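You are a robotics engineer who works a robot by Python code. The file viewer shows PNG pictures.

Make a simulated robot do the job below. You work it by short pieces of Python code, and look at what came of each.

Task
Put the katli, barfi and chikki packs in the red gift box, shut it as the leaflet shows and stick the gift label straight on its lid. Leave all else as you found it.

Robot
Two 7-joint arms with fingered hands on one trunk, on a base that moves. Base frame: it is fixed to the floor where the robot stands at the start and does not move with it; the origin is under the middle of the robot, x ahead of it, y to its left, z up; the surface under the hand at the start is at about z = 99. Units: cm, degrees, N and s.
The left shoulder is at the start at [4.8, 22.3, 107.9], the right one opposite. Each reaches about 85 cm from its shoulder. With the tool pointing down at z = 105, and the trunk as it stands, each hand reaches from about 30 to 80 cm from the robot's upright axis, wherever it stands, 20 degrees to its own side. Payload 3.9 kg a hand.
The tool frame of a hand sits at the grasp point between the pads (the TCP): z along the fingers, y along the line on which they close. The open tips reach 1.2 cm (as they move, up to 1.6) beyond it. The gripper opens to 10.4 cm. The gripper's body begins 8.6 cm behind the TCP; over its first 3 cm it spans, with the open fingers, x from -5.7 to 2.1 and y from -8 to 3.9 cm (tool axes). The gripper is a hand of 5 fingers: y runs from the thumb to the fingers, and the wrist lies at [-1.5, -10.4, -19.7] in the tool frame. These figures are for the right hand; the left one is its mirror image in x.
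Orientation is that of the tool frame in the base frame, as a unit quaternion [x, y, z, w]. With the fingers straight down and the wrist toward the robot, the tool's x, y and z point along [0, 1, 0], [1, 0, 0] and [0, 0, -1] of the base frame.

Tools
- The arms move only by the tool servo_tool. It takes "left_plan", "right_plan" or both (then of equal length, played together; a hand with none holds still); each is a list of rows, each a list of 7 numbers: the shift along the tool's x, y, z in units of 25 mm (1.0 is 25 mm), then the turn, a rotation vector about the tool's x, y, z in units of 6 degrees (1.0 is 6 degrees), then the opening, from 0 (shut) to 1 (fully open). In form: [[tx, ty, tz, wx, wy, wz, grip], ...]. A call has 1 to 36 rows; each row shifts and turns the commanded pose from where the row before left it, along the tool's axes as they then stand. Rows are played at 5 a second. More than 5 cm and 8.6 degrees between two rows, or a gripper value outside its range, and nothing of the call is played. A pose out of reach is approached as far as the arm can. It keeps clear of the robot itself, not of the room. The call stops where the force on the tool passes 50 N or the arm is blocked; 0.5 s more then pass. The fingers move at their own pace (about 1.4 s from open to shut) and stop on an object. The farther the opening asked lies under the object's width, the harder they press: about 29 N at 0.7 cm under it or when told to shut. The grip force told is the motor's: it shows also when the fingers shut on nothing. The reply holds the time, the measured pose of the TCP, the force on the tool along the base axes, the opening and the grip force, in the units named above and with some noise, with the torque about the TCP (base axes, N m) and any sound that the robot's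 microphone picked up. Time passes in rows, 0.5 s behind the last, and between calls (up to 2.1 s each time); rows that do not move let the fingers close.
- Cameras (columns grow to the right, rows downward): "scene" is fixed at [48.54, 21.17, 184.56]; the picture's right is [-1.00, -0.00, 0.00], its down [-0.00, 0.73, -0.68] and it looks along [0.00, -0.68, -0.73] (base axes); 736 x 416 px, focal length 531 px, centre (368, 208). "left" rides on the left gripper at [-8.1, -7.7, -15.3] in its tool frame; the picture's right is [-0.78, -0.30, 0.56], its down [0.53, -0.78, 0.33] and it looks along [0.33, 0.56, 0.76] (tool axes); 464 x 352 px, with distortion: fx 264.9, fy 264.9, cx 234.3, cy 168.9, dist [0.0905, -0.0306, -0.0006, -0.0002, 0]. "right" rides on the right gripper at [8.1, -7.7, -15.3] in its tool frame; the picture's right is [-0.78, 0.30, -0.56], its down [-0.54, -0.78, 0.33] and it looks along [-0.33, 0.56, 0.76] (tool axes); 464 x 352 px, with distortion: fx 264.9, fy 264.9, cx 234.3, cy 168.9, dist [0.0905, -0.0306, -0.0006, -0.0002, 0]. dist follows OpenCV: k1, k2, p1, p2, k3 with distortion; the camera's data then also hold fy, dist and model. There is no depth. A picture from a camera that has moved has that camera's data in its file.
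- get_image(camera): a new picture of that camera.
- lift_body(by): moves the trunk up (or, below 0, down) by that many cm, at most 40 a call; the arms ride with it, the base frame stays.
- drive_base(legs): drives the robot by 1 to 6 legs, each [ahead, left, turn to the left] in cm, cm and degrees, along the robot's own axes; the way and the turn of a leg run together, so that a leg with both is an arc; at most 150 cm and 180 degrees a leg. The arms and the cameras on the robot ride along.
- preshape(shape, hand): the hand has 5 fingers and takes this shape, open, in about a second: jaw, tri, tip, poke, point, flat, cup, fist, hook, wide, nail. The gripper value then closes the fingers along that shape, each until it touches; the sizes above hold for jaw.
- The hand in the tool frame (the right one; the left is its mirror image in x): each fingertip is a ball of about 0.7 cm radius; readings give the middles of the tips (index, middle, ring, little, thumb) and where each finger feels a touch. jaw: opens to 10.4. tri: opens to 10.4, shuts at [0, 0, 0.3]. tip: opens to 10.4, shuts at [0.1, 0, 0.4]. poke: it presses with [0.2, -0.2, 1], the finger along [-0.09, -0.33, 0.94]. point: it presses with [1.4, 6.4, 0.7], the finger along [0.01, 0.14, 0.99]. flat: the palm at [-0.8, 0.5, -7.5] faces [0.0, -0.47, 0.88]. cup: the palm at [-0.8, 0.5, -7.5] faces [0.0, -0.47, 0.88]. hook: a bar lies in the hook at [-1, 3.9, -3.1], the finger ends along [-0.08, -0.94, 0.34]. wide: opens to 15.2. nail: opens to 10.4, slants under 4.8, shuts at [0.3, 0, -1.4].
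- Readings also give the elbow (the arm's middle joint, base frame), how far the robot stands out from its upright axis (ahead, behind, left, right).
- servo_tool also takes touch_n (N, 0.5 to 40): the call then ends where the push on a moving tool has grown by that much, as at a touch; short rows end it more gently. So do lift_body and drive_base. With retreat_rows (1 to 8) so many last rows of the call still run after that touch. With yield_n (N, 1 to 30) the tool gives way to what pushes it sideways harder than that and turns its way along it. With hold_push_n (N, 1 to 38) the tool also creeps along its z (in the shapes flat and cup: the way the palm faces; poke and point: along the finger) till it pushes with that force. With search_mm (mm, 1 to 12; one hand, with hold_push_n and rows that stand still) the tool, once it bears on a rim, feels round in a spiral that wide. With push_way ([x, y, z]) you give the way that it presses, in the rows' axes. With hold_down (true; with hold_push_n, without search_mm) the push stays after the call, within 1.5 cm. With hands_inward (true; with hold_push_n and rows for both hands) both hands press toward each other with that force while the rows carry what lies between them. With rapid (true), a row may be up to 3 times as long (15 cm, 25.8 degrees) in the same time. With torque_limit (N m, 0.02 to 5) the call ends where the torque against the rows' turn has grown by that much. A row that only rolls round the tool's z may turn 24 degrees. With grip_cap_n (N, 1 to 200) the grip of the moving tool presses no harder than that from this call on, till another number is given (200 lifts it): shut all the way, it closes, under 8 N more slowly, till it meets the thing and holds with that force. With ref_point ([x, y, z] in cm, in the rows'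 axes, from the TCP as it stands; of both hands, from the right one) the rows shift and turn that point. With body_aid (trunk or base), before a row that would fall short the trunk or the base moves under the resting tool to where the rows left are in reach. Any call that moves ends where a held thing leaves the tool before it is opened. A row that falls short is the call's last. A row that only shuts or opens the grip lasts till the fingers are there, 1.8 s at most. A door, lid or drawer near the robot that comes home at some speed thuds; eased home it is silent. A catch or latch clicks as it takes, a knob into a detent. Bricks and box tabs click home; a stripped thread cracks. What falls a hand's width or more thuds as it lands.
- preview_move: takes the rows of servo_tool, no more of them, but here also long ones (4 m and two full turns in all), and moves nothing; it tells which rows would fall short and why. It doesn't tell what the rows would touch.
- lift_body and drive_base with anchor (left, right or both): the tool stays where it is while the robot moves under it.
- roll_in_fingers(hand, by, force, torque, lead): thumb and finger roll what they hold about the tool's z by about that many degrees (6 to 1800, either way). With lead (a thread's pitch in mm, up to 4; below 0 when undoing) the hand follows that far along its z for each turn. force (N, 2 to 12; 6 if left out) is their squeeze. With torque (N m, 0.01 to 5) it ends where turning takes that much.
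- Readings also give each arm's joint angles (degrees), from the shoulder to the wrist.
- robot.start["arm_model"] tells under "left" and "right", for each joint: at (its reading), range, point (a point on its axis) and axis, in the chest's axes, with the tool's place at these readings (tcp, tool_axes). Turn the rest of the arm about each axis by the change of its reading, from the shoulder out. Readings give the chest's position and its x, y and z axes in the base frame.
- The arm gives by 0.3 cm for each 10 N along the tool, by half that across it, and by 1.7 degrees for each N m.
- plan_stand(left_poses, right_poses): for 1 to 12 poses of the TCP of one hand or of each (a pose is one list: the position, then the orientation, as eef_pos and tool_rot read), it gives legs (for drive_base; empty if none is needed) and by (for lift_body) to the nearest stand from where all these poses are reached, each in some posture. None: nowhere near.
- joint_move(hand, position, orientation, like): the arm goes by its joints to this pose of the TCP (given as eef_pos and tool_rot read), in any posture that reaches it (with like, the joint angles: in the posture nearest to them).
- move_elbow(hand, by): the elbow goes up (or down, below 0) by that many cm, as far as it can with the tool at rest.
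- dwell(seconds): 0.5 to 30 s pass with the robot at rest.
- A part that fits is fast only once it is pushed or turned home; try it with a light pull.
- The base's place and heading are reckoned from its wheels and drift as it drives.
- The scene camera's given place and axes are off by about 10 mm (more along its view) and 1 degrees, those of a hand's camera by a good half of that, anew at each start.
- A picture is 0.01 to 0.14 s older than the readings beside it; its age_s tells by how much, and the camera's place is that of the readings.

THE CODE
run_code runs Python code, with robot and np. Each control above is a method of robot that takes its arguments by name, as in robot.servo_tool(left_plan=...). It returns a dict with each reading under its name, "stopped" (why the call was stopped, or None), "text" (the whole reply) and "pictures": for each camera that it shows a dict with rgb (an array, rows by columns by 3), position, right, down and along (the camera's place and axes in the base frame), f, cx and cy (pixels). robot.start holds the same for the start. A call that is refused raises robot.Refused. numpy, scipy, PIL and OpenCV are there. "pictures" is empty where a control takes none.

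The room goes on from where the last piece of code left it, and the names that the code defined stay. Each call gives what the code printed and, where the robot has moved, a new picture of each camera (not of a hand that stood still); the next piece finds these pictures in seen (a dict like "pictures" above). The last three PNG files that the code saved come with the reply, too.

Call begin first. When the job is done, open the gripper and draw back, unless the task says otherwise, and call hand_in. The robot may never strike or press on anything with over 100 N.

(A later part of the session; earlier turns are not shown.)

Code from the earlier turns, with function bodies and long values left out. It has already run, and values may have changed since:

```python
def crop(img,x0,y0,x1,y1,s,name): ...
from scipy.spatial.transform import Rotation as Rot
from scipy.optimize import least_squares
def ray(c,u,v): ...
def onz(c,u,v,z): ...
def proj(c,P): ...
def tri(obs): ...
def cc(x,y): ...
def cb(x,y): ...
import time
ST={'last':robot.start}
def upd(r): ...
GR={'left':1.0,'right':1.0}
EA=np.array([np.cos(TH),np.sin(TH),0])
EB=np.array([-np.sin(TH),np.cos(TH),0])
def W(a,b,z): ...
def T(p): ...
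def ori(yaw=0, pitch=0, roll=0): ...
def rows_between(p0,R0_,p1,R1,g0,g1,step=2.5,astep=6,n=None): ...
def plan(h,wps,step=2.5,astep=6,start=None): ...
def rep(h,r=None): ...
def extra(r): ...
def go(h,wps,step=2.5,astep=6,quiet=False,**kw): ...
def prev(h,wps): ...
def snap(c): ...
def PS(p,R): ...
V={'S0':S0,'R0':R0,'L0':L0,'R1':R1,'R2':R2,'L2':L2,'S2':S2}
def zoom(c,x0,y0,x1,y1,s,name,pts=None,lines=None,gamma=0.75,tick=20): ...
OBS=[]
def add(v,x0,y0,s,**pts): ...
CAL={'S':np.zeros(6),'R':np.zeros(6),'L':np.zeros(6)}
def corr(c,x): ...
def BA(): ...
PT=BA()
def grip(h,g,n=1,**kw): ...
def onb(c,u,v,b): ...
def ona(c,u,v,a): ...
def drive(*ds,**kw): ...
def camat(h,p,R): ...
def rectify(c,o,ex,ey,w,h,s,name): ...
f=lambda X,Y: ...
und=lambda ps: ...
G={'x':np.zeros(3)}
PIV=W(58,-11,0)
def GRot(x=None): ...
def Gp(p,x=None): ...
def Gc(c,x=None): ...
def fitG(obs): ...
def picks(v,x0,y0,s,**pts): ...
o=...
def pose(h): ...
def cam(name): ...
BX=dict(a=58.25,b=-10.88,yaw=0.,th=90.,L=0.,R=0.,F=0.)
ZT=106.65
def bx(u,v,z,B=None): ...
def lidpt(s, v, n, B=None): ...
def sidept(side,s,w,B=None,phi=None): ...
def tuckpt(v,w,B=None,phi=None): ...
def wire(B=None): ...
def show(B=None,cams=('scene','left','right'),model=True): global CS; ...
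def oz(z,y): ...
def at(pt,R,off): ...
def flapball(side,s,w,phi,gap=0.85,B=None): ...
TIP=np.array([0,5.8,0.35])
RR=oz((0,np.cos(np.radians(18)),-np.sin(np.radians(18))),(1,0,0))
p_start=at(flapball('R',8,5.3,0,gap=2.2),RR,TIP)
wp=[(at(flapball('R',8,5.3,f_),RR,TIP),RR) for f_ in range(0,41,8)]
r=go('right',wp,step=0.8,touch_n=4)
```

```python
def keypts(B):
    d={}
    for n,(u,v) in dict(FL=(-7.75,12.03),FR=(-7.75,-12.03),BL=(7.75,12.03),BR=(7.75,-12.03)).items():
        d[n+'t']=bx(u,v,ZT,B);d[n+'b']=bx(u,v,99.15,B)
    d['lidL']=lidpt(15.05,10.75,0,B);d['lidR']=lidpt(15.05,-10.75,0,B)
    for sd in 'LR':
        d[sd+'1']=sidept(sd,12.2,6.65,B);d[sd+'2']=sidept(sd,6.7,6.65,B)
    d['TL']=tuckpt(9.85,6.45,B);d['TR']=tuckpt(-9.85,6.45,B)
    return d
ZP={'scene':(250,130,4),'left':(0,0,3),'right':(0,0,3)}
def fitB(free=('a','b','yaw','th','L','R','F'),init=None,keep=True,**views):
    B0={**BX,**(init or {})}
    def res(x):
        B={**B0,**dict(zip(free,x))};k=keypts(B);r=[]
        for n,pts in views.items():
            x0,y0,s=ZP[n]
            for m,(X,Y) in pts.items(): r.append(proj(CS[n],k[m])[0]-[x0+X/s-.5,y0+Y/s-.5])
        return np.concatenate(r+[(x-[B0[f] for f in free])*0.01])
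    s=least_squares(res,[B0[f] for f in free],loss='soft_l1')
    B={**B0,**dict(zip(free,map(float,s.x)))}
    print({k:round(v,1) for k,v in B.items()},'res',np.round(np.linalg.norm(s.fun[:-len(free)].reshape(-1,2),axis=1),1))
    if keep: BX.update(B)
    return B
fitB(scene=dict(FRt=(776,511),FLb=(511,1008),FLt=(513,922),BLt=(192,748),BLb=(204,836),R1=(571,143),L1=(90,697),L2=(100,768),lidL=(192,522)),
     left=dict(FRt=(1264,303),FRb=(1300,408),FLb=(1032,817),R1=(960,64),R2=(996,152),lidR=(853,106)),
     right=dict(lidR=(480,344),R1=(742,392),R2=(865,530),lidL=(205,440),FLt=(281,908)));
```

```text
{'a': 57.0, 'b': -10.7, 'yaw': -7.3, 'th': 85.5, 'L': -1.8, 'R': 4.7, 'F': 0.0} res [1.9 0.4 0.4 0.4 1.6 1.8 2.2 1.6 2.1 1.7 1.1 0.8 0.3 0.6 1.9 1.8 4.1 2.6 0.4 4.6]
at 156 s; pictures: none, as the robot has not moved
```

```python
def go2(wps,step=2.0,astep=6,quiet=False,dry=False,**kw):
    # wps: list of dict(left=(p,R,g), right=(p,R,g))
    cur={h:(*pose(h),GR[h]) for h in ('left','right')};rows={'left':[],'right':[]}
    if dry: step,astep=10,25
    for w in wps:
        tg={};n=1
        for h in cur:
            t=tuple(w.get(h,()))+(None,None,None);tg[h]=tuple(cur[h][i] if t[i] is None else t[i] for i in range(3))
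            n=max(n,len(rows_between(cur[h][0],cur[h][1],tg[h][0],tg[h][1],0,0,step,astep)))
        for h in cur: rows[h]+=rows_between(cur[h][0],cur[h][1],tg[h][0],tg[h][1],cur[h][2],tg[h][2],n=n)
        cur=tg
    if dry:
        r=robot.preview_move(left_plan=rows['left'],right_plan=rows['right']);print('\n'.join(l for l in r['text'].split('\n') if 'fingertips' not in l));return r
    for i in range(0,len(rows['left']),36):
        r=upd(robot.servo_tool(left_plan=rows['left'][i:i+36],right_plan=rows['right'][i:i+36],**kw))
        for h in cur: GR[h]=rows[h][i:i+36][-1][6]
        if not quiet: extra(r)
        if r['stopped']: break
    if not quiet: rep('left');rep('right')
    return r
def hori(sd,psi,tilt=18,B=None):
    B=B or BX;sg=1 if sd=='R' else -1;p=np.radians(psi);t=np.radians(tilt)
    return Rot.from_euler('z',B['yaw'],degrees=True)*oz((np.sin(p)*np.cos(t),sg*np.cos(p)*np.cos(t),-np.sin(t)),(np.cos(p),-sg*np.sin(p),0))
HS={'L':'left','R':'right'}
BX.update(th=90,L=0,R=0)
p,R=pose('right')
r=go('right',[(p+EA*2.0,R)],step=0.7,quiet=True)
r=go('right',[(sidept('R',9,9.5),hori('R',0))],step=1)
wl=[(W(54,12,121),ori(-55,35),1.0),(sidept('L',9,13),hori('L',0)),(sidept('L',9,9.5),hori('L',0))]
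prev('left',wl)
r=go('left',wl)
show()
```

```text
> right joints allow a turn about the tool's z of: [120.0, -100.0]
right T [ 61.89 -31.57 115.78] z [ 0.13  0.94 -0.31] y [ 0.99 -0.13 -0.  ] F [ 0.12 -0.28 -0.3 ] w 9.54 gf 0.1 q [ 87.  61. -84.  89. 131. -23.  34.] el [ 21.98 -61.69 119.28] stop None
every row is in reach
left fingertips at the last pose, as now bent (base frame): [[70.1, -20.9, 116.1], [70.4, -20.6, 114.5], [67.6, -12.1, 114.7], [67.9, -11.1, 113.8], [59.9, -14.9, 115.4]]
  > left joints allow a turn about the tool's z of: [40.0, -70.0]
left T [ 67.34   8.61 115.23] z [-0.12 -0.94 -0.31] y [ 0.99 -0.13  0.  ] F [-0.33 -0.25  0.3 ] w 10.21 gf 0.0 q [ 73.  37. -45.  50. 121. -62.  14.] el [ 29.41  29.09 113.59] stop None
at 169 s; pictures: scene, right, left, a.png, b.png, c.png
```

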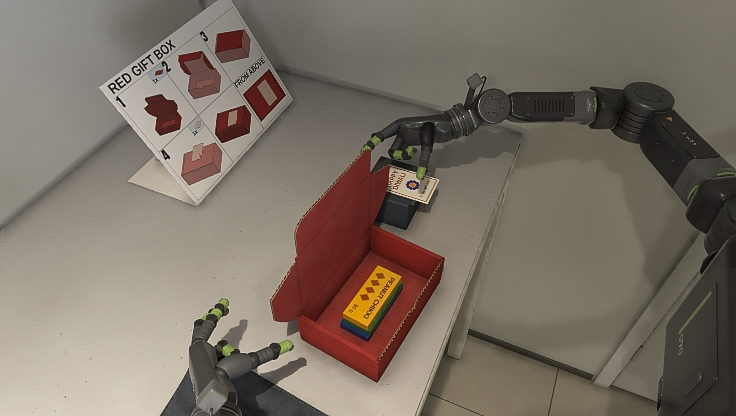

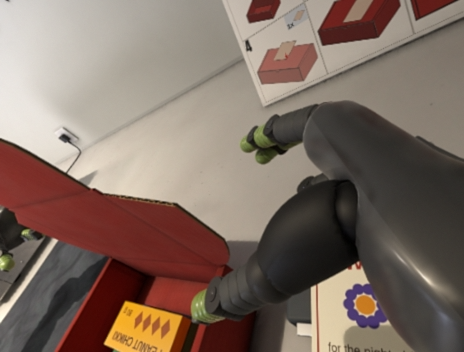

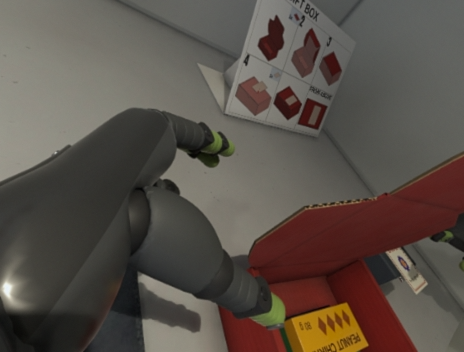

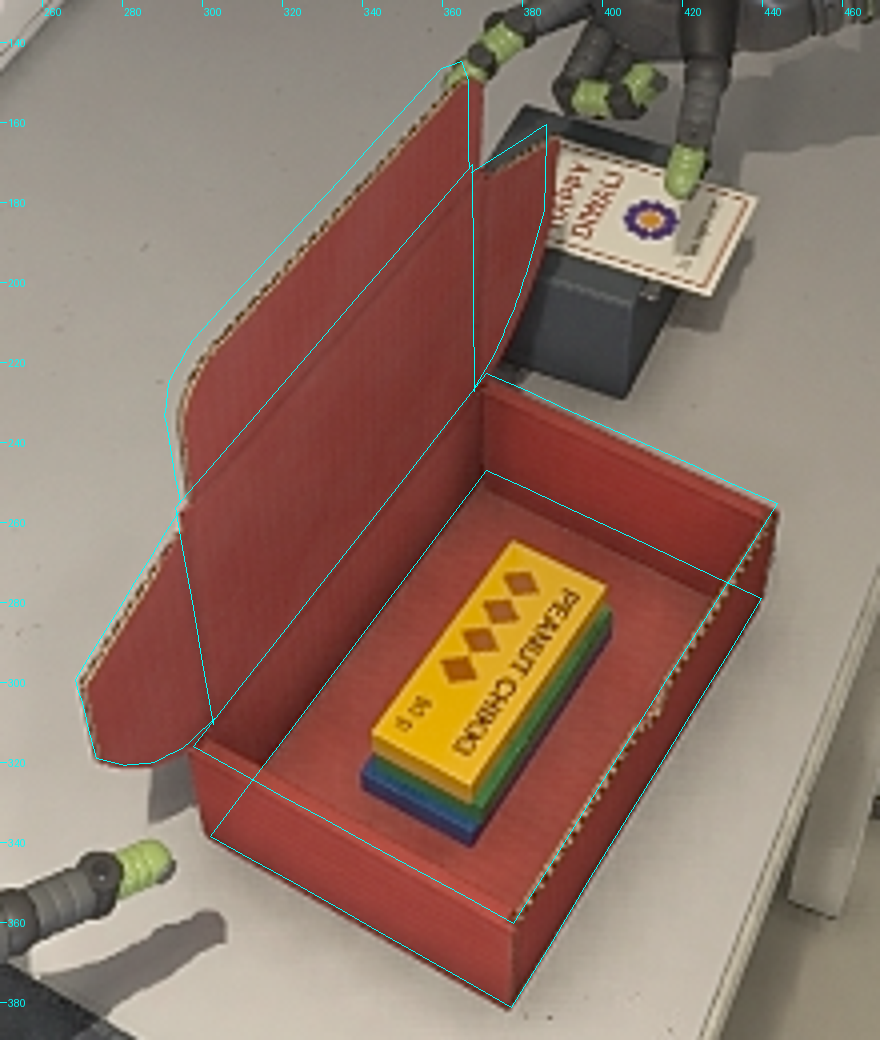

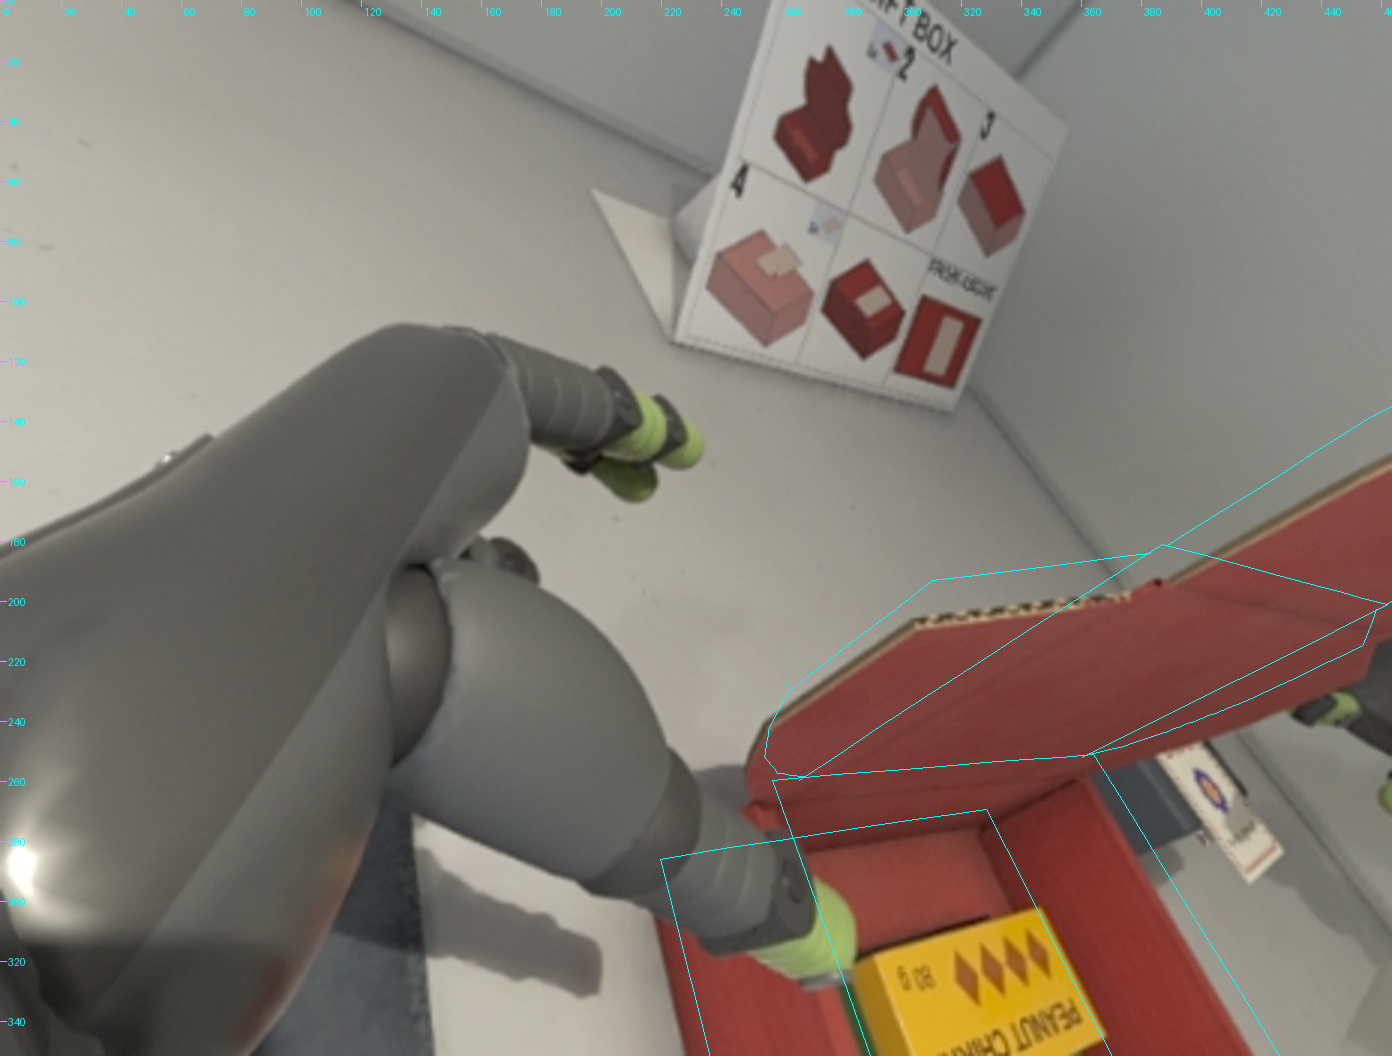

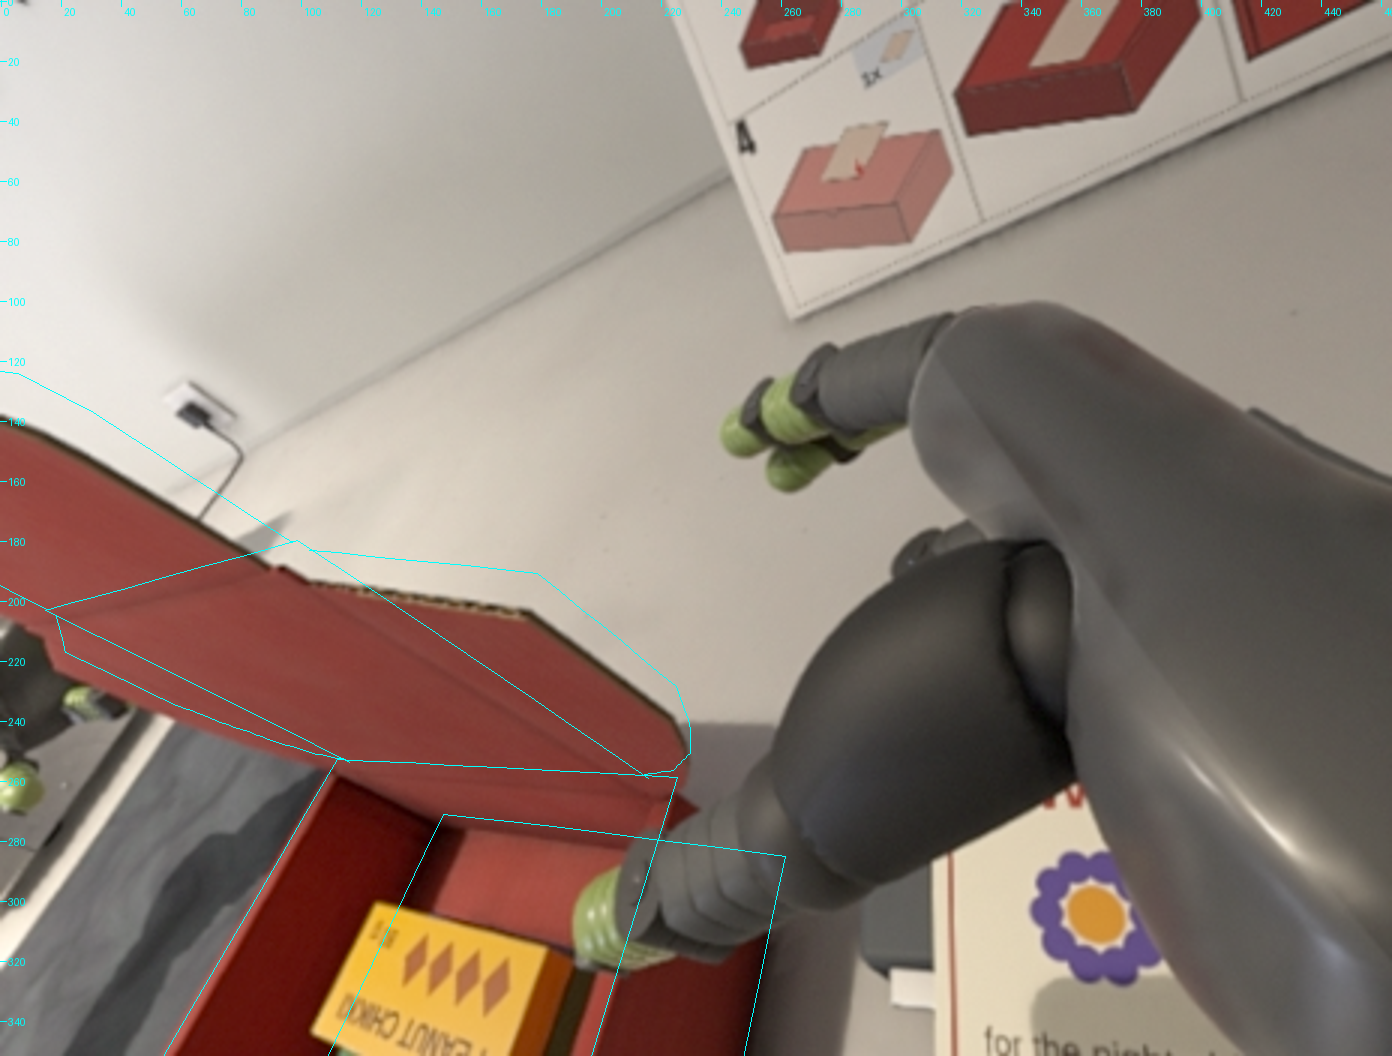

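```python
def tips(h,idx=(0,1,4)):
    p,R=pose(h);return [p+R.apply(ST['last'][h+'_fingertips'][i]) for i in idx]
V['R6']=snap('right');V['L6']=snap('left');V['S6']=snap('scene')
TIPS6={h:[np.array(ST['last'][h+'_eef_pos'])+Rot.from_quat(ST['last'][h+'_tool_rot']).apply(ST['last'][h+'_fingertips'][i]) for i in (0,1,4)] for h in ('left','right')}
allp=tips('left')+tips('right')+[PT[n] for n in PT if n[:3] in('lab','flo','lea','dis')]
zoom(CS['right'],180,80,420,352,4,'a.png',pts=allp)
zoom(CS['left'],190,80,464,352,4,'b.png',pts=allp)
zoom(CS['scene'],190,110,460,380,4,'c.png',pts=allp)
```

```text
at 171 s; pictures: a.png, b.png, c.png
```

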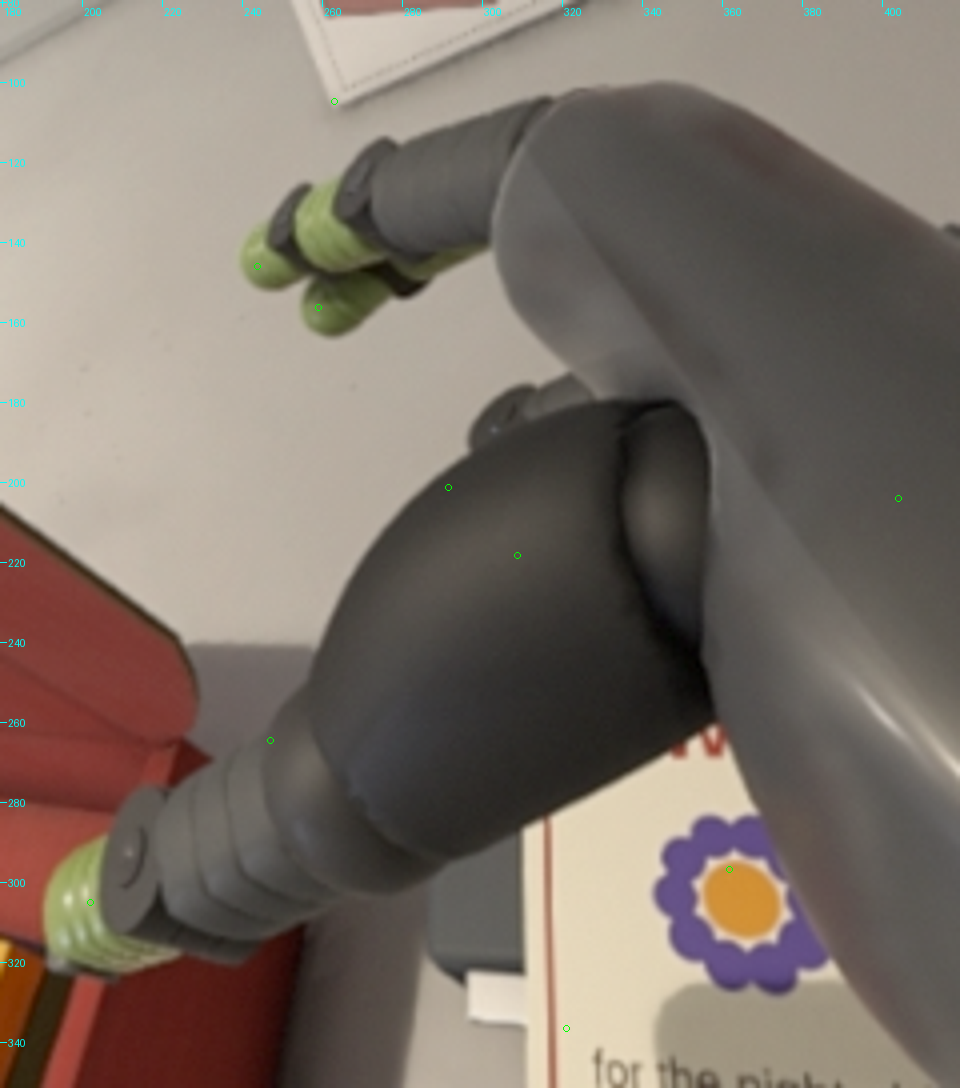

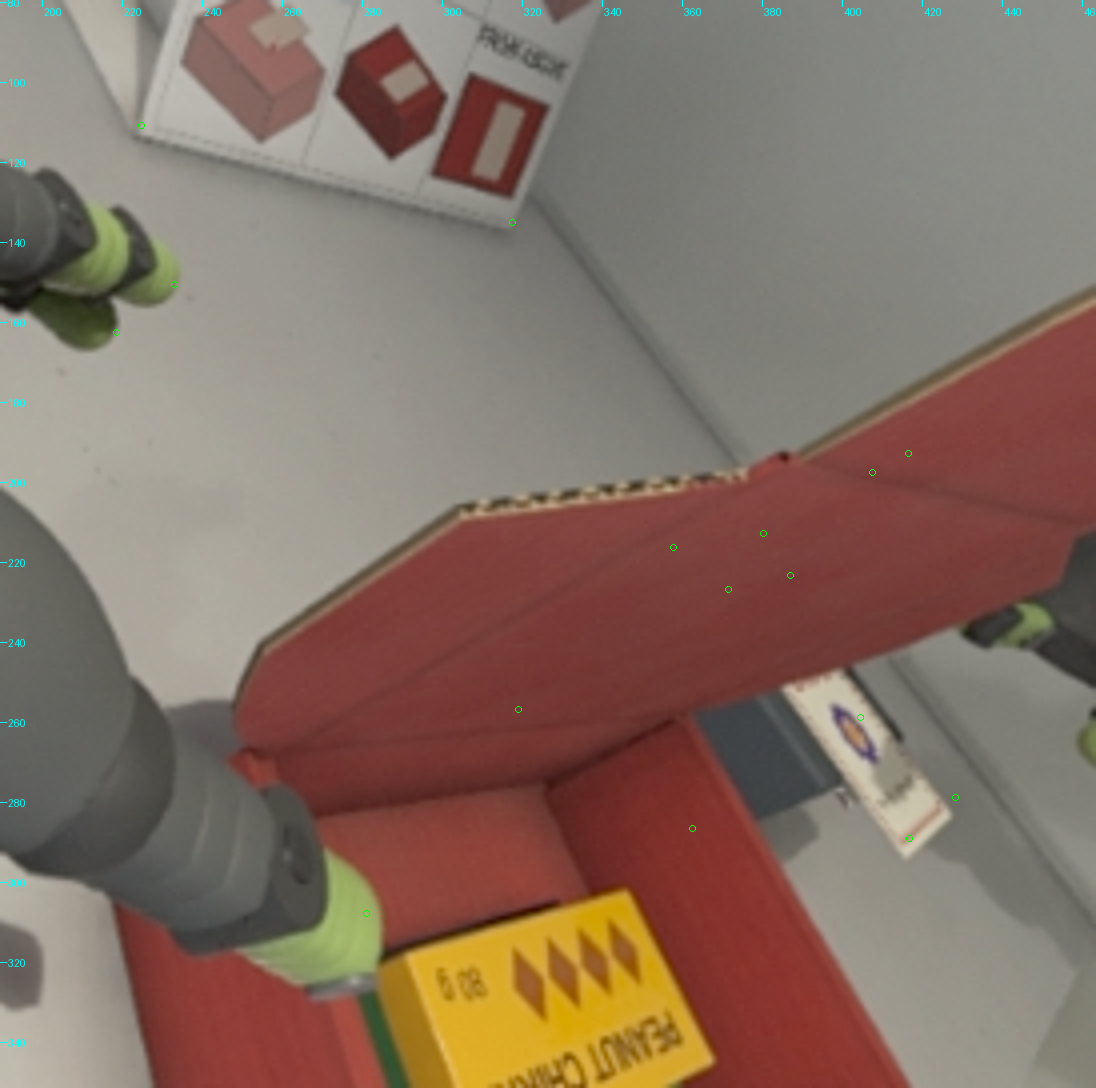

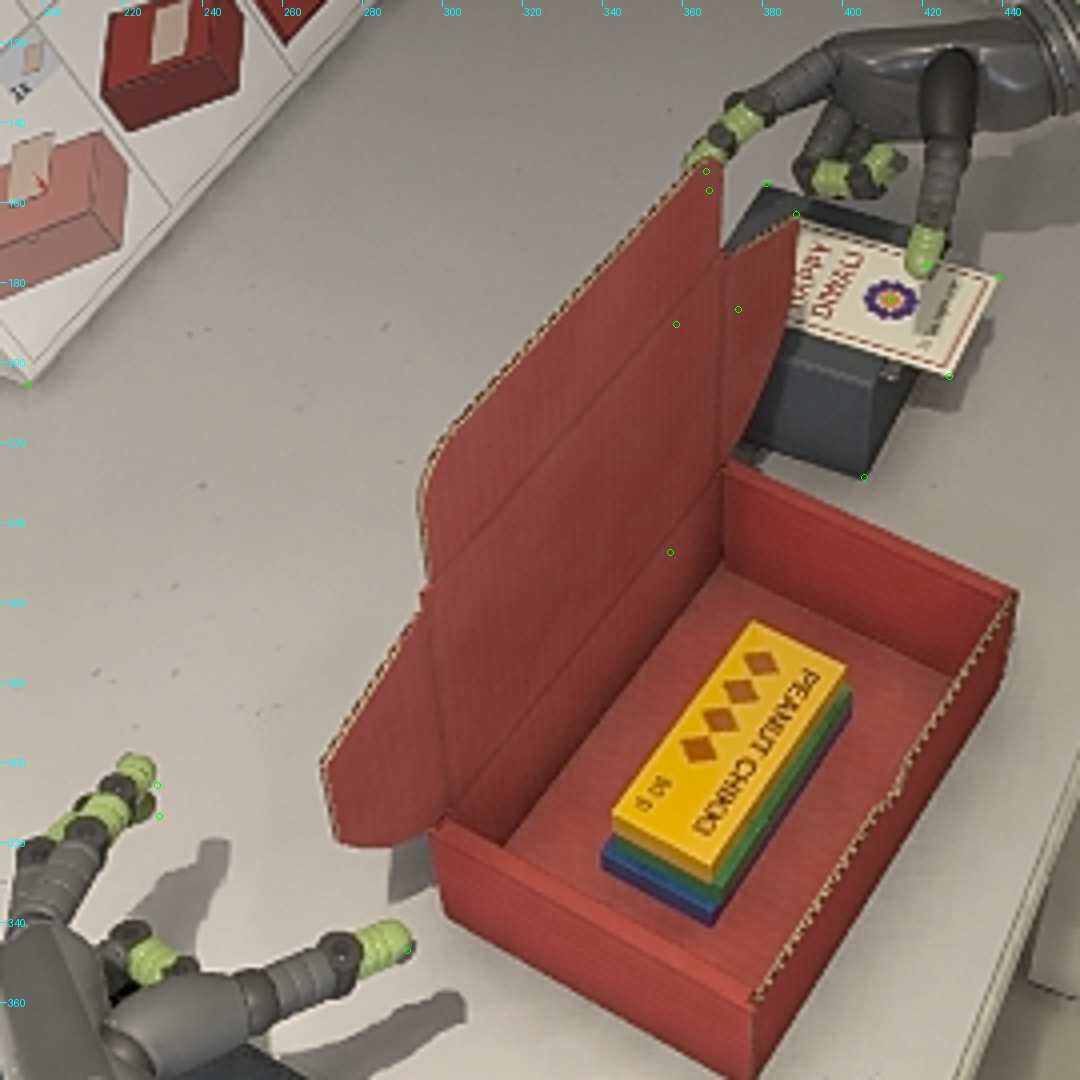

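```python
OBS+=o
add('R6',180,80,4,leaf_BL=(338,106),flower=(741,900),t_r0=(272,258),t_r1=(334,304))
add('L6',190,80,4,leaf_BL=(137,134),leaf_BR=(512,229),flower=(854,735),lab_FL=(905,858),lab_FR=(952,816),t_l0=(147,274),t_l1=(86,319))
add('S6',190,110,4,t_l0=(136,773),t_l2=(392,942),t_r0=(703,160),t_r2=(924,258))
add('L6',0,0,3,n_lidL=(1160,582),n_L1=(912,622),n_L2=(767,722),n_BLt=(742,812),ch_BR=(1040,907),ch_FR=(1108,1037),ch_BL=(870,958))
add('R6',0,0,3,n_R1=(528,612),n_R2=(675,718),n_BRt=(699,809),ch_BL=(378,901),ch_FL=(310,1032),ch_BR=(549,948))
add('S6',250,130,4,ch_BL=(372,731),ch_FL=(469,789),ch_FR=(607,586),ch_BR=(513,540),n_R1=(557,137),n_L1=(82,685),n_L2=(98,763),n_lidL=(178,511),n_BLt=(189,748),n_BRt=(484,378))
OBS=[x for x in OBS if x[1]!='kat_BL' and not (x[0]=='R5' and x[1]=='box_FRb')]
TP={'t_%s%d'%(h[0],i):TIPS6[h][i] for h in TIPS6 for i in range(3)}
def BA2():
    names=sorted({o[1] for o in OBS if o[1][:2]!='t_'}); names=[n for n in names if sum(o[1]==n for o in OBS)>1]
    P0=np.array([tri([(V[v],u,w) for v,m,u,w in OBS if m==n])[0] for n in names])
    ob=[o for o in OBS if o[1] in names or o[1] in TP]
    vs=sorted({o[0] for o in ob if o[0][0]!='S'});nv=len(vs)
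    def res(x):
        cal={'S':x[:6],'R':x[6:12],'L':x[12:18]};g=x[18:21];dv=dict(zip(vs,x[21:21+6*nv].reshape(-1,6)));P=dict(zip(names,x[21+6*nv:].reshape(-1,3)))
        for n in TP: P[n]=Gp(TP[n],g)
        cs={}
        for v in {o[0] for o in ob}:
            c=corr(V[v],cal[v[0]]+dv.get(v,0));cs[v]=Gc(c,g) if v[0]!='S' and int(v[1:])>=5 else c
        r=[(proj(cs[v],P[n])[0]-[u,w])/(1.0 if n in TP else 0.5) for v,n,u,w in ob]
        pr=np.concatenate([x[:6]/[.8,.8,1.2,.7,.7,.7],x[6:12]/[.4,.4,.6,.45,.45,.45],x[12:18]/[.4,.4,.6,.45,.45,.45],g/[1.5,1.5,1.5],(x[21:21+6*nv].reshape(-1,6)/[.08,.08,.08,.15,.15,.15]).ravel()])
        zs=np.array([P[n][2] for n in ('box_FRb','box_FLb','disp_FLb','leaf_BL','leaf_BR')])
        return np.concatenate([np.ravel(r),pr,(zs-99.1)/0.15])
    s=least_squares(res,np.concatenate([np.zeros(21+6*nv),P0.ravel()]),loss='soft_l1',max_nfev=25)
    x=s.x;CAL.update(S=x[:6],R=x[6:12],L=x[12:18]);G['x']=x[18:21]
    e=s.fun[:2*len(ob)].reshape(-1,2)*.5
    print('rms',np.sqrt((e**2).mean()),CAL,G);print(vs);print(x[21:21+6*nv].reshape(-1,6))
    for o_,ee in zip(ob,e):
        if np.linalg.norm(ee)>1.0: print('bad',o_[:2],ee)
    return dict(zip(names,x[21+6*nv:].reshape(-1,3)))
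t0=time.time();PT=BA2();print(time.time()-t0)
for n,p in PT.items(): print(n,T(p))
```

```text
rms 0.3480691918486092 {'S': array([ 0.19,  1.01,  1.18,  0.11, -0.6 , -0.97]), 'R': array([-0.28,  0.53,  0.56, -0.26,  0.1 , -0.28]), 'L': array([-0.4 ,  0.21,  0.39, -0.4 , -0.11, -0.46])} {'x': array([-0.12, -0.57, -0.58])}
['L3', 'L5', 'L6', 'R0', 'R1', 'R2', 'R3', 'R5', 'R6']
[[-0.02 -0.02 -0.03 -0.    0.06 -0.02]
 [ 0.    0.06 -0.01 -0.14  0.04  0.02]
 [ 0.   -0.02  0.05  0.08 -0.15 -0.04]
 [ 0.01  0.05 -0.03 -0.01  0.05 -0.02]
 [ 0.    0.02  0.05 -0.03  0.05  0.03]
 [-0.   -0.02 -0.02  0.06 -0.02  0.11]
 [-0.04 -0.04  0.04  0.02 -0.1  -0.01]
 [-0.01 -0.   -0.02  0.02 -0.04 -0.1 ]
 [ 0.03  0.01  0.14 -0.09  0.07 -0.02]]
bad ('R2', 'bar_FR') [-1.02 -0.04]
bad ('S0', 'box_FRb') [-1.01  1.  ]
bad ('R0', 'box_FRb') [-0.18  0.98]
bad ('S6', 'n_lidL') [0.97 0.32]
bad ('S6', 'n_BLt') [0.65 2.89]
bad ('S6', 'n_BRt') [2.86 0.46]
62.11918592453003
bar_BL [ 88.79 -35.39 100.34]
bar_BR [ 88.98 -40.68 100.38]
bar_FL [ 77.63 -35.73  99.4 ]
bar_FR [ 77.99 -40.91  99.69]
box_BLt [ 65.64   0.84 106.41]
box_BRt [ 65.59 -23.01 106.47]
box_FLb [50.26  0.72 99.11]
box_FLt [ 50.22   0.84 106.46]
box_FRb [ 50.4  -23.12  99.04]
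box_FRt [ 50.26 -23.12 106.31]
ch_BL [ 60.06  -4.91 103.78]
ch_BR [ 58.56 -16.86 103.9 ]
ch_FL [ 55.08  -4.16 103.84]
ch_FR [ 53.62 -16.09 104.1 ]
disp_BLt [ 68.89 -30.87 106.1 ]
disp_BRt [ 68.83 -42.53 106.25]
disp_FLb [ 58.26 -30.93  99.16]
flapL_2 [ 65.64   5.98 112.89]
flapL_tip [ 65.65   6.04 118.36]
flapR_2 [ 65.72 -28.15 112.93]
flapR_tip [ 65.71 -28.12 118.34]
floor_BR [ 65.1  -21.77  99.89]
flower [ 59.44 -36.7  106.45]
lab_BL [ 66.32 -32.86 106.42]
lab_BR [ 66.24 -40.54 106.62]
lab_FL [ 54.9  -32.93 106.37]
lab_FR [ 54.92 -40.59 106.44]
leaf_BL [101.84 -18.67  99.17]
leaf_BR [102.03 -61.02  99.23]
lid_L [ 65.75  -0.41 121.16]
lid_R [ 65.68 -21.76 121.32]
n_BLt [ 65.78   0.26 105.69]
n_BRt [ 62.62 -24.08 105.7 ]
n_L1 [ 66.12   5.34 118.26]
n_L2 [ 66.22   5.41 113.05]
n_R1 [ 61.72 -28.39 118.38]
n_lidL [ 65.21  -0.97 121.31]
at 171 s; pictures: none, as the robot has not moved
```

```python
ZT=106.4;LL=14.85;FW=6.45;TW=6.9
def lidpt(s,v,n,B=None):
    B=B or BX;t=np.radians(B['th'])
    return bx(7.7-s*np.cos(t)-n*np.sin(t),v,ZT+s*np.sin(t)-n*np.cos(t),B)
def tuckpt(v,w,B=None,phi=None):
    B=B or BX;p=np.radians(B['F'] if phi is None else phi)
    return lidpt(LL+w*np.cos(p),v,w*np.sin(p),B)
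def wire(B=None):
    B={**BX,**(B or {})};Ls=[]
    for z in (99.1,ZT): Ls.append([bx(u,v,z,B) for u,v in [(-7.7,11.95),(7.7,11.95),(7.7,-11.95),(-7.7,-11.95),(-7.7,11.95)]])
    Ls.append([lidpt(s,v,0,B) for s,v in [(0,10.65),(LL,10.65),(LL,-10.65),(0,-10.65)]])
    for sd in 'LR': Ls.append([sidept(sd,s,w,B) for s,w in [(0.3,0),(0.9,2),(2.4,3.9),(4.4,5.35),(6.5,FW),(11.95,FW),(14.4,0)]])
    Ls.append([tuckpt(v,w,B) for v,w in [(10.4,0),(10.4,4.8),(9.85,6.25),(8.4,TW),(-8.4,TW),(-9.85,6.25),(-10.4,4.8),(-10.4,0)]])
    return Ls
def keypts(B):
    d={}
    for n,(u,v) in dict(FL=(-7.7,11.95),FR=(-7.7,-11.95),BL=(7.7,11.95),BR=(7.7,-11.95)).items():
        d[n+'t']=bx(u,v,ZT,B);d[n+'b']=bx(u,v,99.1,B)
    d['lidL']=lidpt(LL,10.68,0,B);d['lidR']=lidpt(LL,-10.68,0,B)
    for sd in 'LR':
        d[sd+'1']=sidept(sd,11.95,FW,B);d[sd+'2']=sidept(sd,6.5,FW,B)
    d['TL']=tuckpt(9.85,6.25,B);d['TR']=tuckpt(-9.85,6.25,B)
    return d
show()
fitB(scene=dict(FRt=(779,511),FLb=(511,1008),FLt=(513,922),BLt=(189,748),BLb=(204,836),R1=(557,137),L1=(82,685),L2=(98,763),lidL=(178,511)),
     left=dict(lidL=(1160,582),L1=(912,622),L2=(767,722)),
     right=dict(R1=(528,612),R2=(675,718),lidR=(283,567)))
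show()
```

```text
{'a': 56.7, 'b': -10.7, 'yaw': -6.9, 'th': 88.0, 'L': -0.2, 'R': 1.8, 'F': 0.0} res [0.8 1.  1.7 0.6 0.7 0.6 0.2 0.2 1.6 1.7 0.5 1.3 2.4 0.5 2.9]
at 178 s; pictures: a.png, b.png, c.png
```

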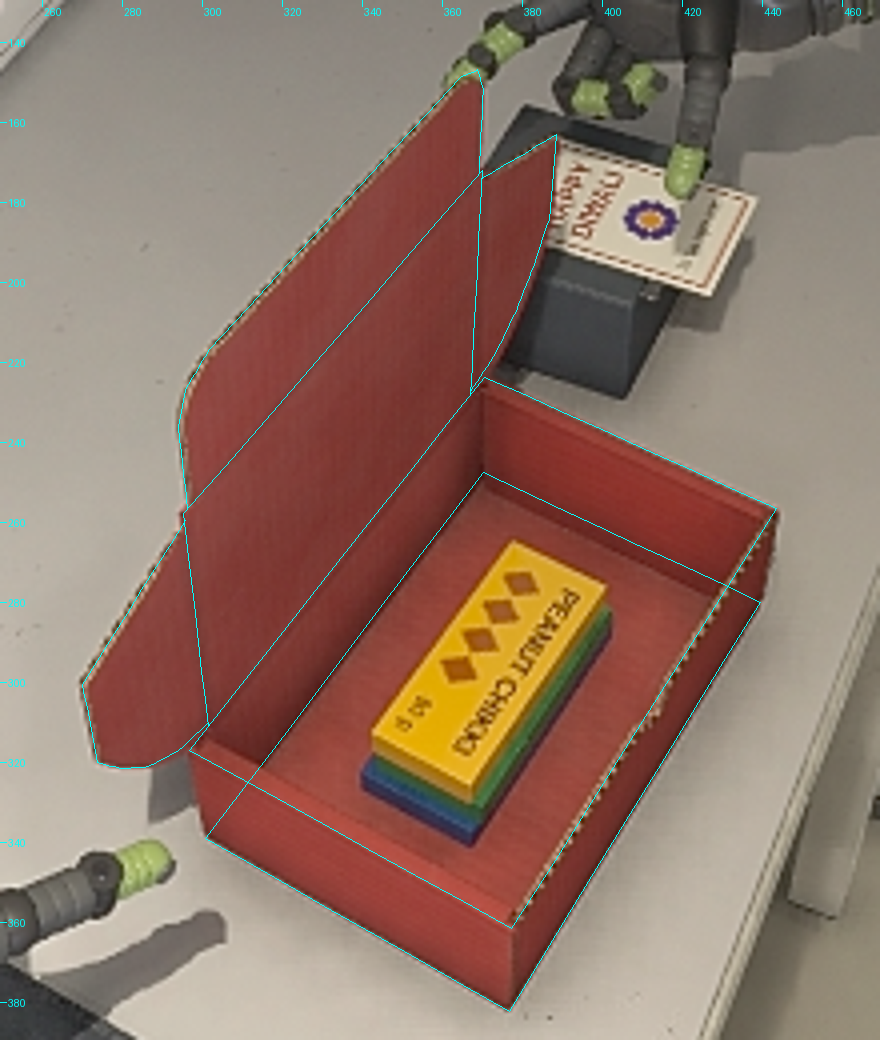

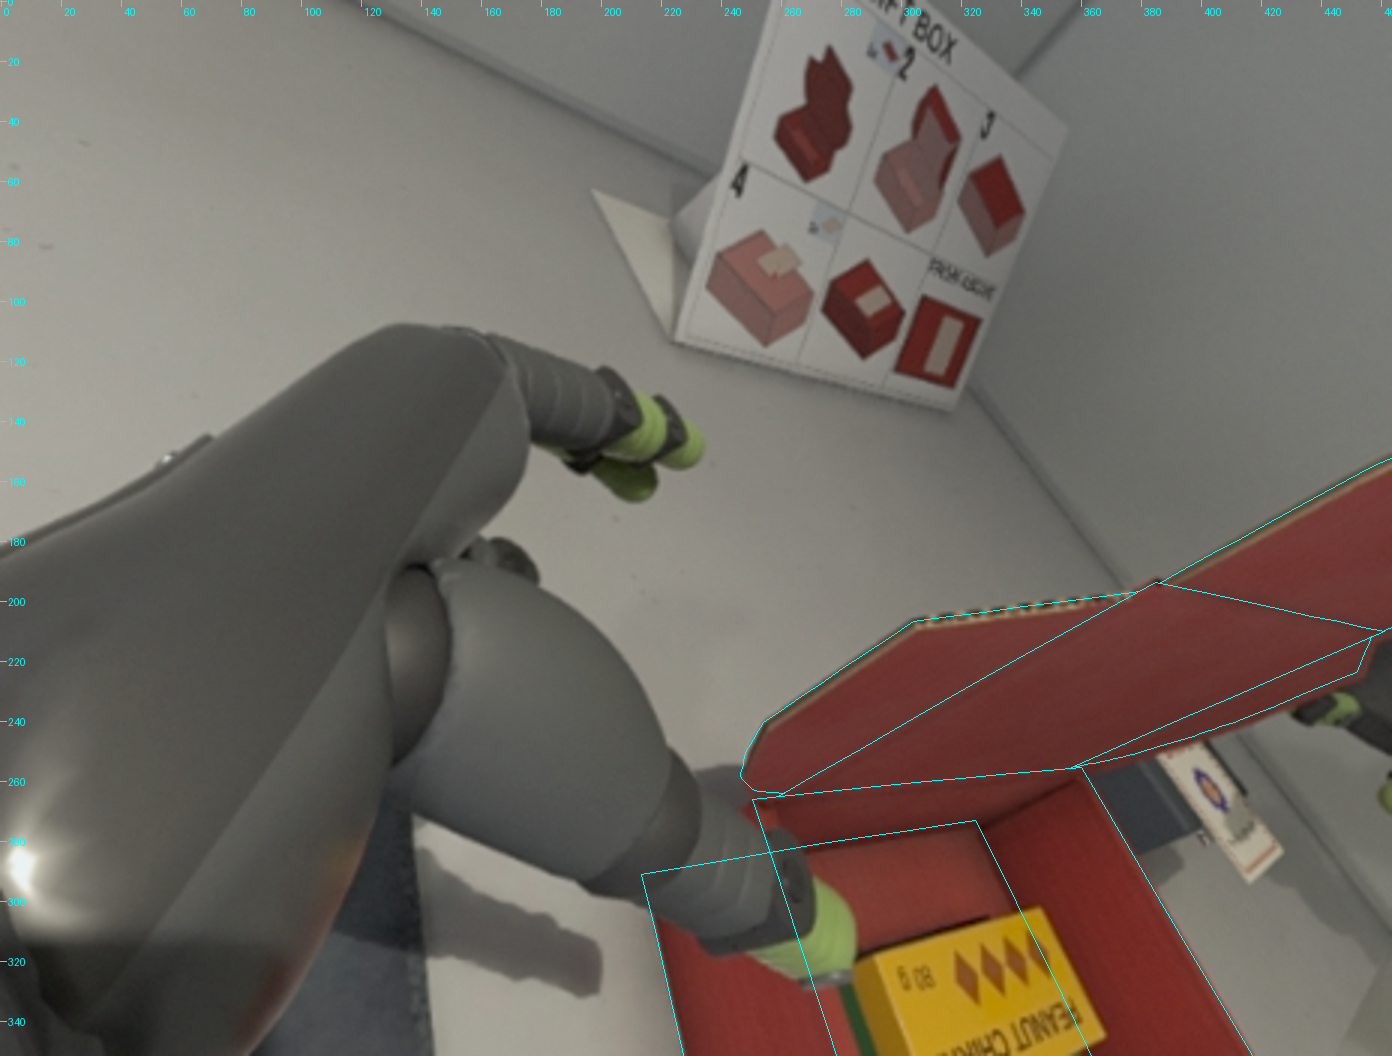

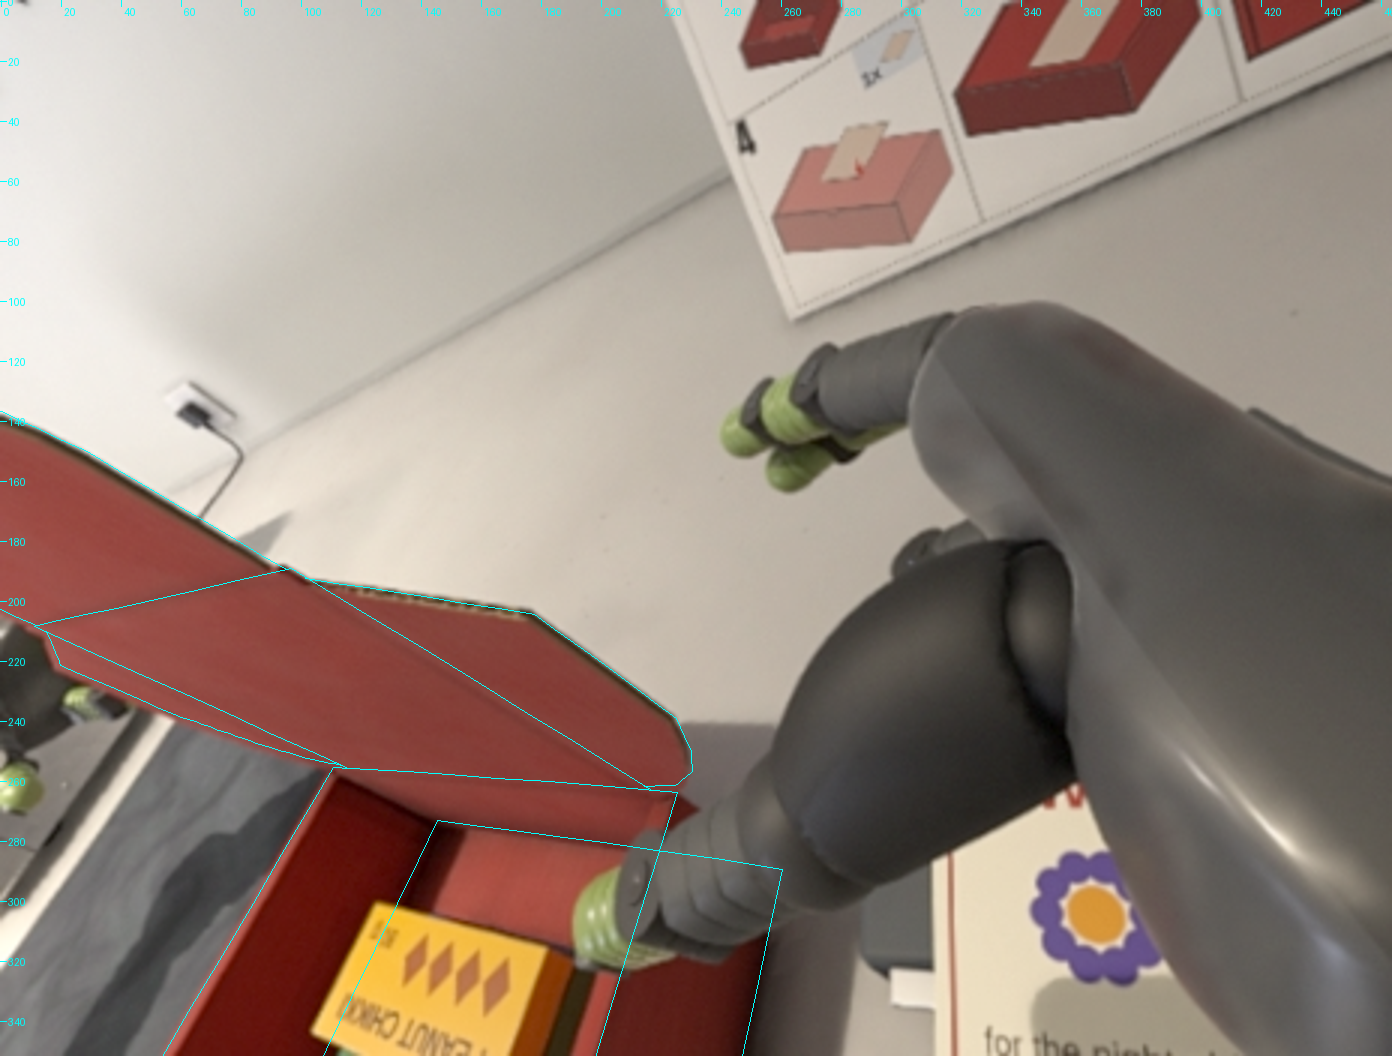

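```python
PIN=np.array([0,0,0.35])
def pinch(sd,phi,psi,w=4.7,s=9,g=None):
    R=hori(sd,psi);return (at(flapball(sd,s,w,phi,gap=-0.12),R,PIN),R,g)
def both(f): return {HS[sd]:f(sd) for sd in 'LR'}
go2([both(lambda sd:pinch(sd,f_,p_)) for f_,p_ in [(0,0),(10,20),(35,45),(75,65)]],dry=True)
r=go2([both(lambda sd:pinch(sd,BX[sd],0,w=8.5,g=0.35)),both(lambda sd:pinch(sd,BX[sd],0,g=0.35))],step=1.0)
r=go2([both(lambda sd:(None,None,0.0))],grip_cap_n=15)
r=upd(robot.dwell(seconds=0.7))
print(r['left_fingertips'],r['right_fingertips'],r['left_gripper_width'],r['right_gripper_width'],r['left_gripper_force'],r['right_gripper_force'])
```

```text
every row is in reach
  > left joints allow a turn about the tool's z of: [50.0, -80.0]
  > right joints allow a turn about the tool's z of: [120.0, -110.0]
left T [ 65.88   3.65 115.71] z [-0.11 -0.95 -0.31] y [ 0.99 -0.12 -0.  ] F [-1.26 -0.09 -0.9 ] w 3.55 gf 0.1 q [ 71.  39. -49.  63. 120. -53.  23.] el [ 28.27  29.99 112.72] stop None
right T [ 62.12 -27.15 115.43] z [ 0.11  0.94 -0.31] y [ 0.99 -0.11  0.  ] F [0.19 0.84 0.8 ] w 3.58 gf 0.0 q [ 90.  57. -88.  91. 125. -18.  42.] el [ 23.48 -60.35 119.84] stop None
  > left_touch: [[-0.71, 0.01, 0.41], [1.06, 0.13, 0.23], -, -, [0.11, -0.3, 0.16]]
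  > right_touch: [[0.9, -0.06, 0.36], [-0.88, -0.07, 0.34], -, -, [0.01, -0.43, 0.25]]
  > left joints allow a turn about the tool's z of: [50.0, -80.0]
  > right joints allow a turn about the tool's z of: [120.0, -110.0]
left T [ 65.83   3.66 115.72] z [-0.11 -0.95 -0.31] y [ 0.99 -0.12 -0.  ] F [ 0.22 -1.32  0.7 ] w 0.18 gf 14.8 q [ 71.  39. -49.  63. 120. -53.  23.] el [ 28.27  29.99 112.72] stop None
right T [ 62.11 -27.15 115.44] z [ 0.11  0.94 -0.31] y [ 0.99 -0.11  0.  ] F [0.91 2.22 1.3 ] w 0.01 gf 14.9 q [ 90.  57. -88.  91. 125. -18.  42.] el [ 23.48 -60.35 119.84] stop None
[[-0.75, 0.4, 0.41], [0.86, 0.47, 0.29], [2.56, -0.63, -6.52], [3.67, -0.61, -6.96], [0.05, -0.82, 0.14]] [[0.94, 0.29, 0.45], [-0.95, 0.38, 0.27], [-2.42, -0.55, -6.59], [-3.71, -0.63, -7.14], [-0.03, -0.89, 0.28]] 0.08 0.01 15.0 15.4
at 184 s; pictures: scene, right, left
```

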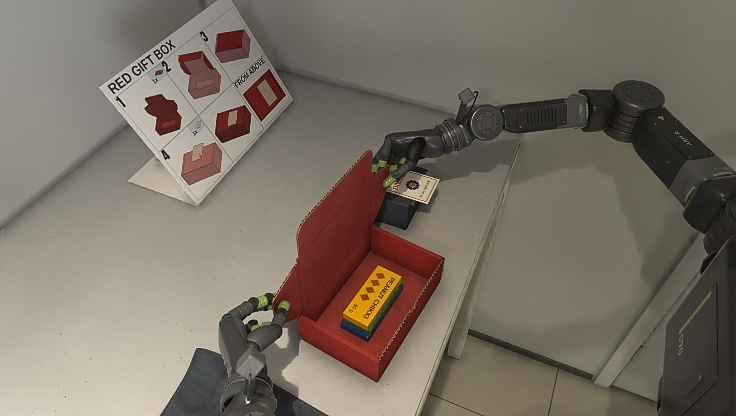

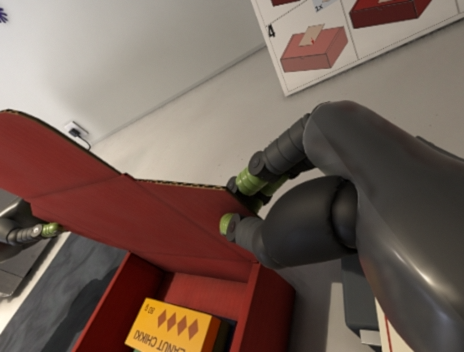

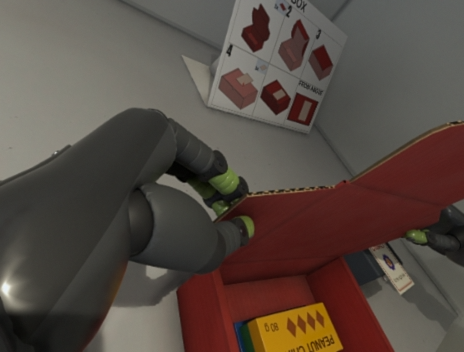

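```python
r=go2([both(lambda sd:pinch(sd,f_,p_)) for f_,p_ in [(3,8),(7,16),(13,24),(21,32),(30,40)]],astep=3,step=0.5)
print(r['left_moment'],r['right_moment'])
show(dict(L=30,R=30))
```

```text
> left_touch: [[-0.82, 0.07, 0.3], [0.9, 0.33, 0.27], -, -, [0.04, -0.18, 0.3]]
  > right_touch: [[0.72, -0.12, 0.33], [-0.81, 0.14, 0.4], -, -, [-0.13, -0.26, 0.23]]
  > left joints allow a turn about the tool's z of: [360.0, -120.0]
  > right joints allow a turn about the tool's z of: [90.0, -350.0]
left T [ 63.19   3.87 115.42] z [ 0.53 -0.79 -0.31] y [0.83 0.55 0.01] F [0.79 4.34 2.5 ] w 0.05 gf 14.8 q [ 65.  52. -57. 108.  31. -43. 126.] el [ 22.6   35.47 112.26] stop None
right T [ 59.47 -26.24 115.31] z [ 0.7   0.65 -0.31] y [ 0.68 -0.74 -0.01] F [-0.72 -4.75 -1.  ] w 0.01 gf 15.5 q [ 55.  43. -46. 121.  12. -72. 134.] el [ 25.29 -55.22 106.73] stop None
[-0.04, -0.01, -0.05] [-0.01, -0.02, 0.04]
at 189 s; pictures: scene, right, left, a.png, b.png, c.png
```

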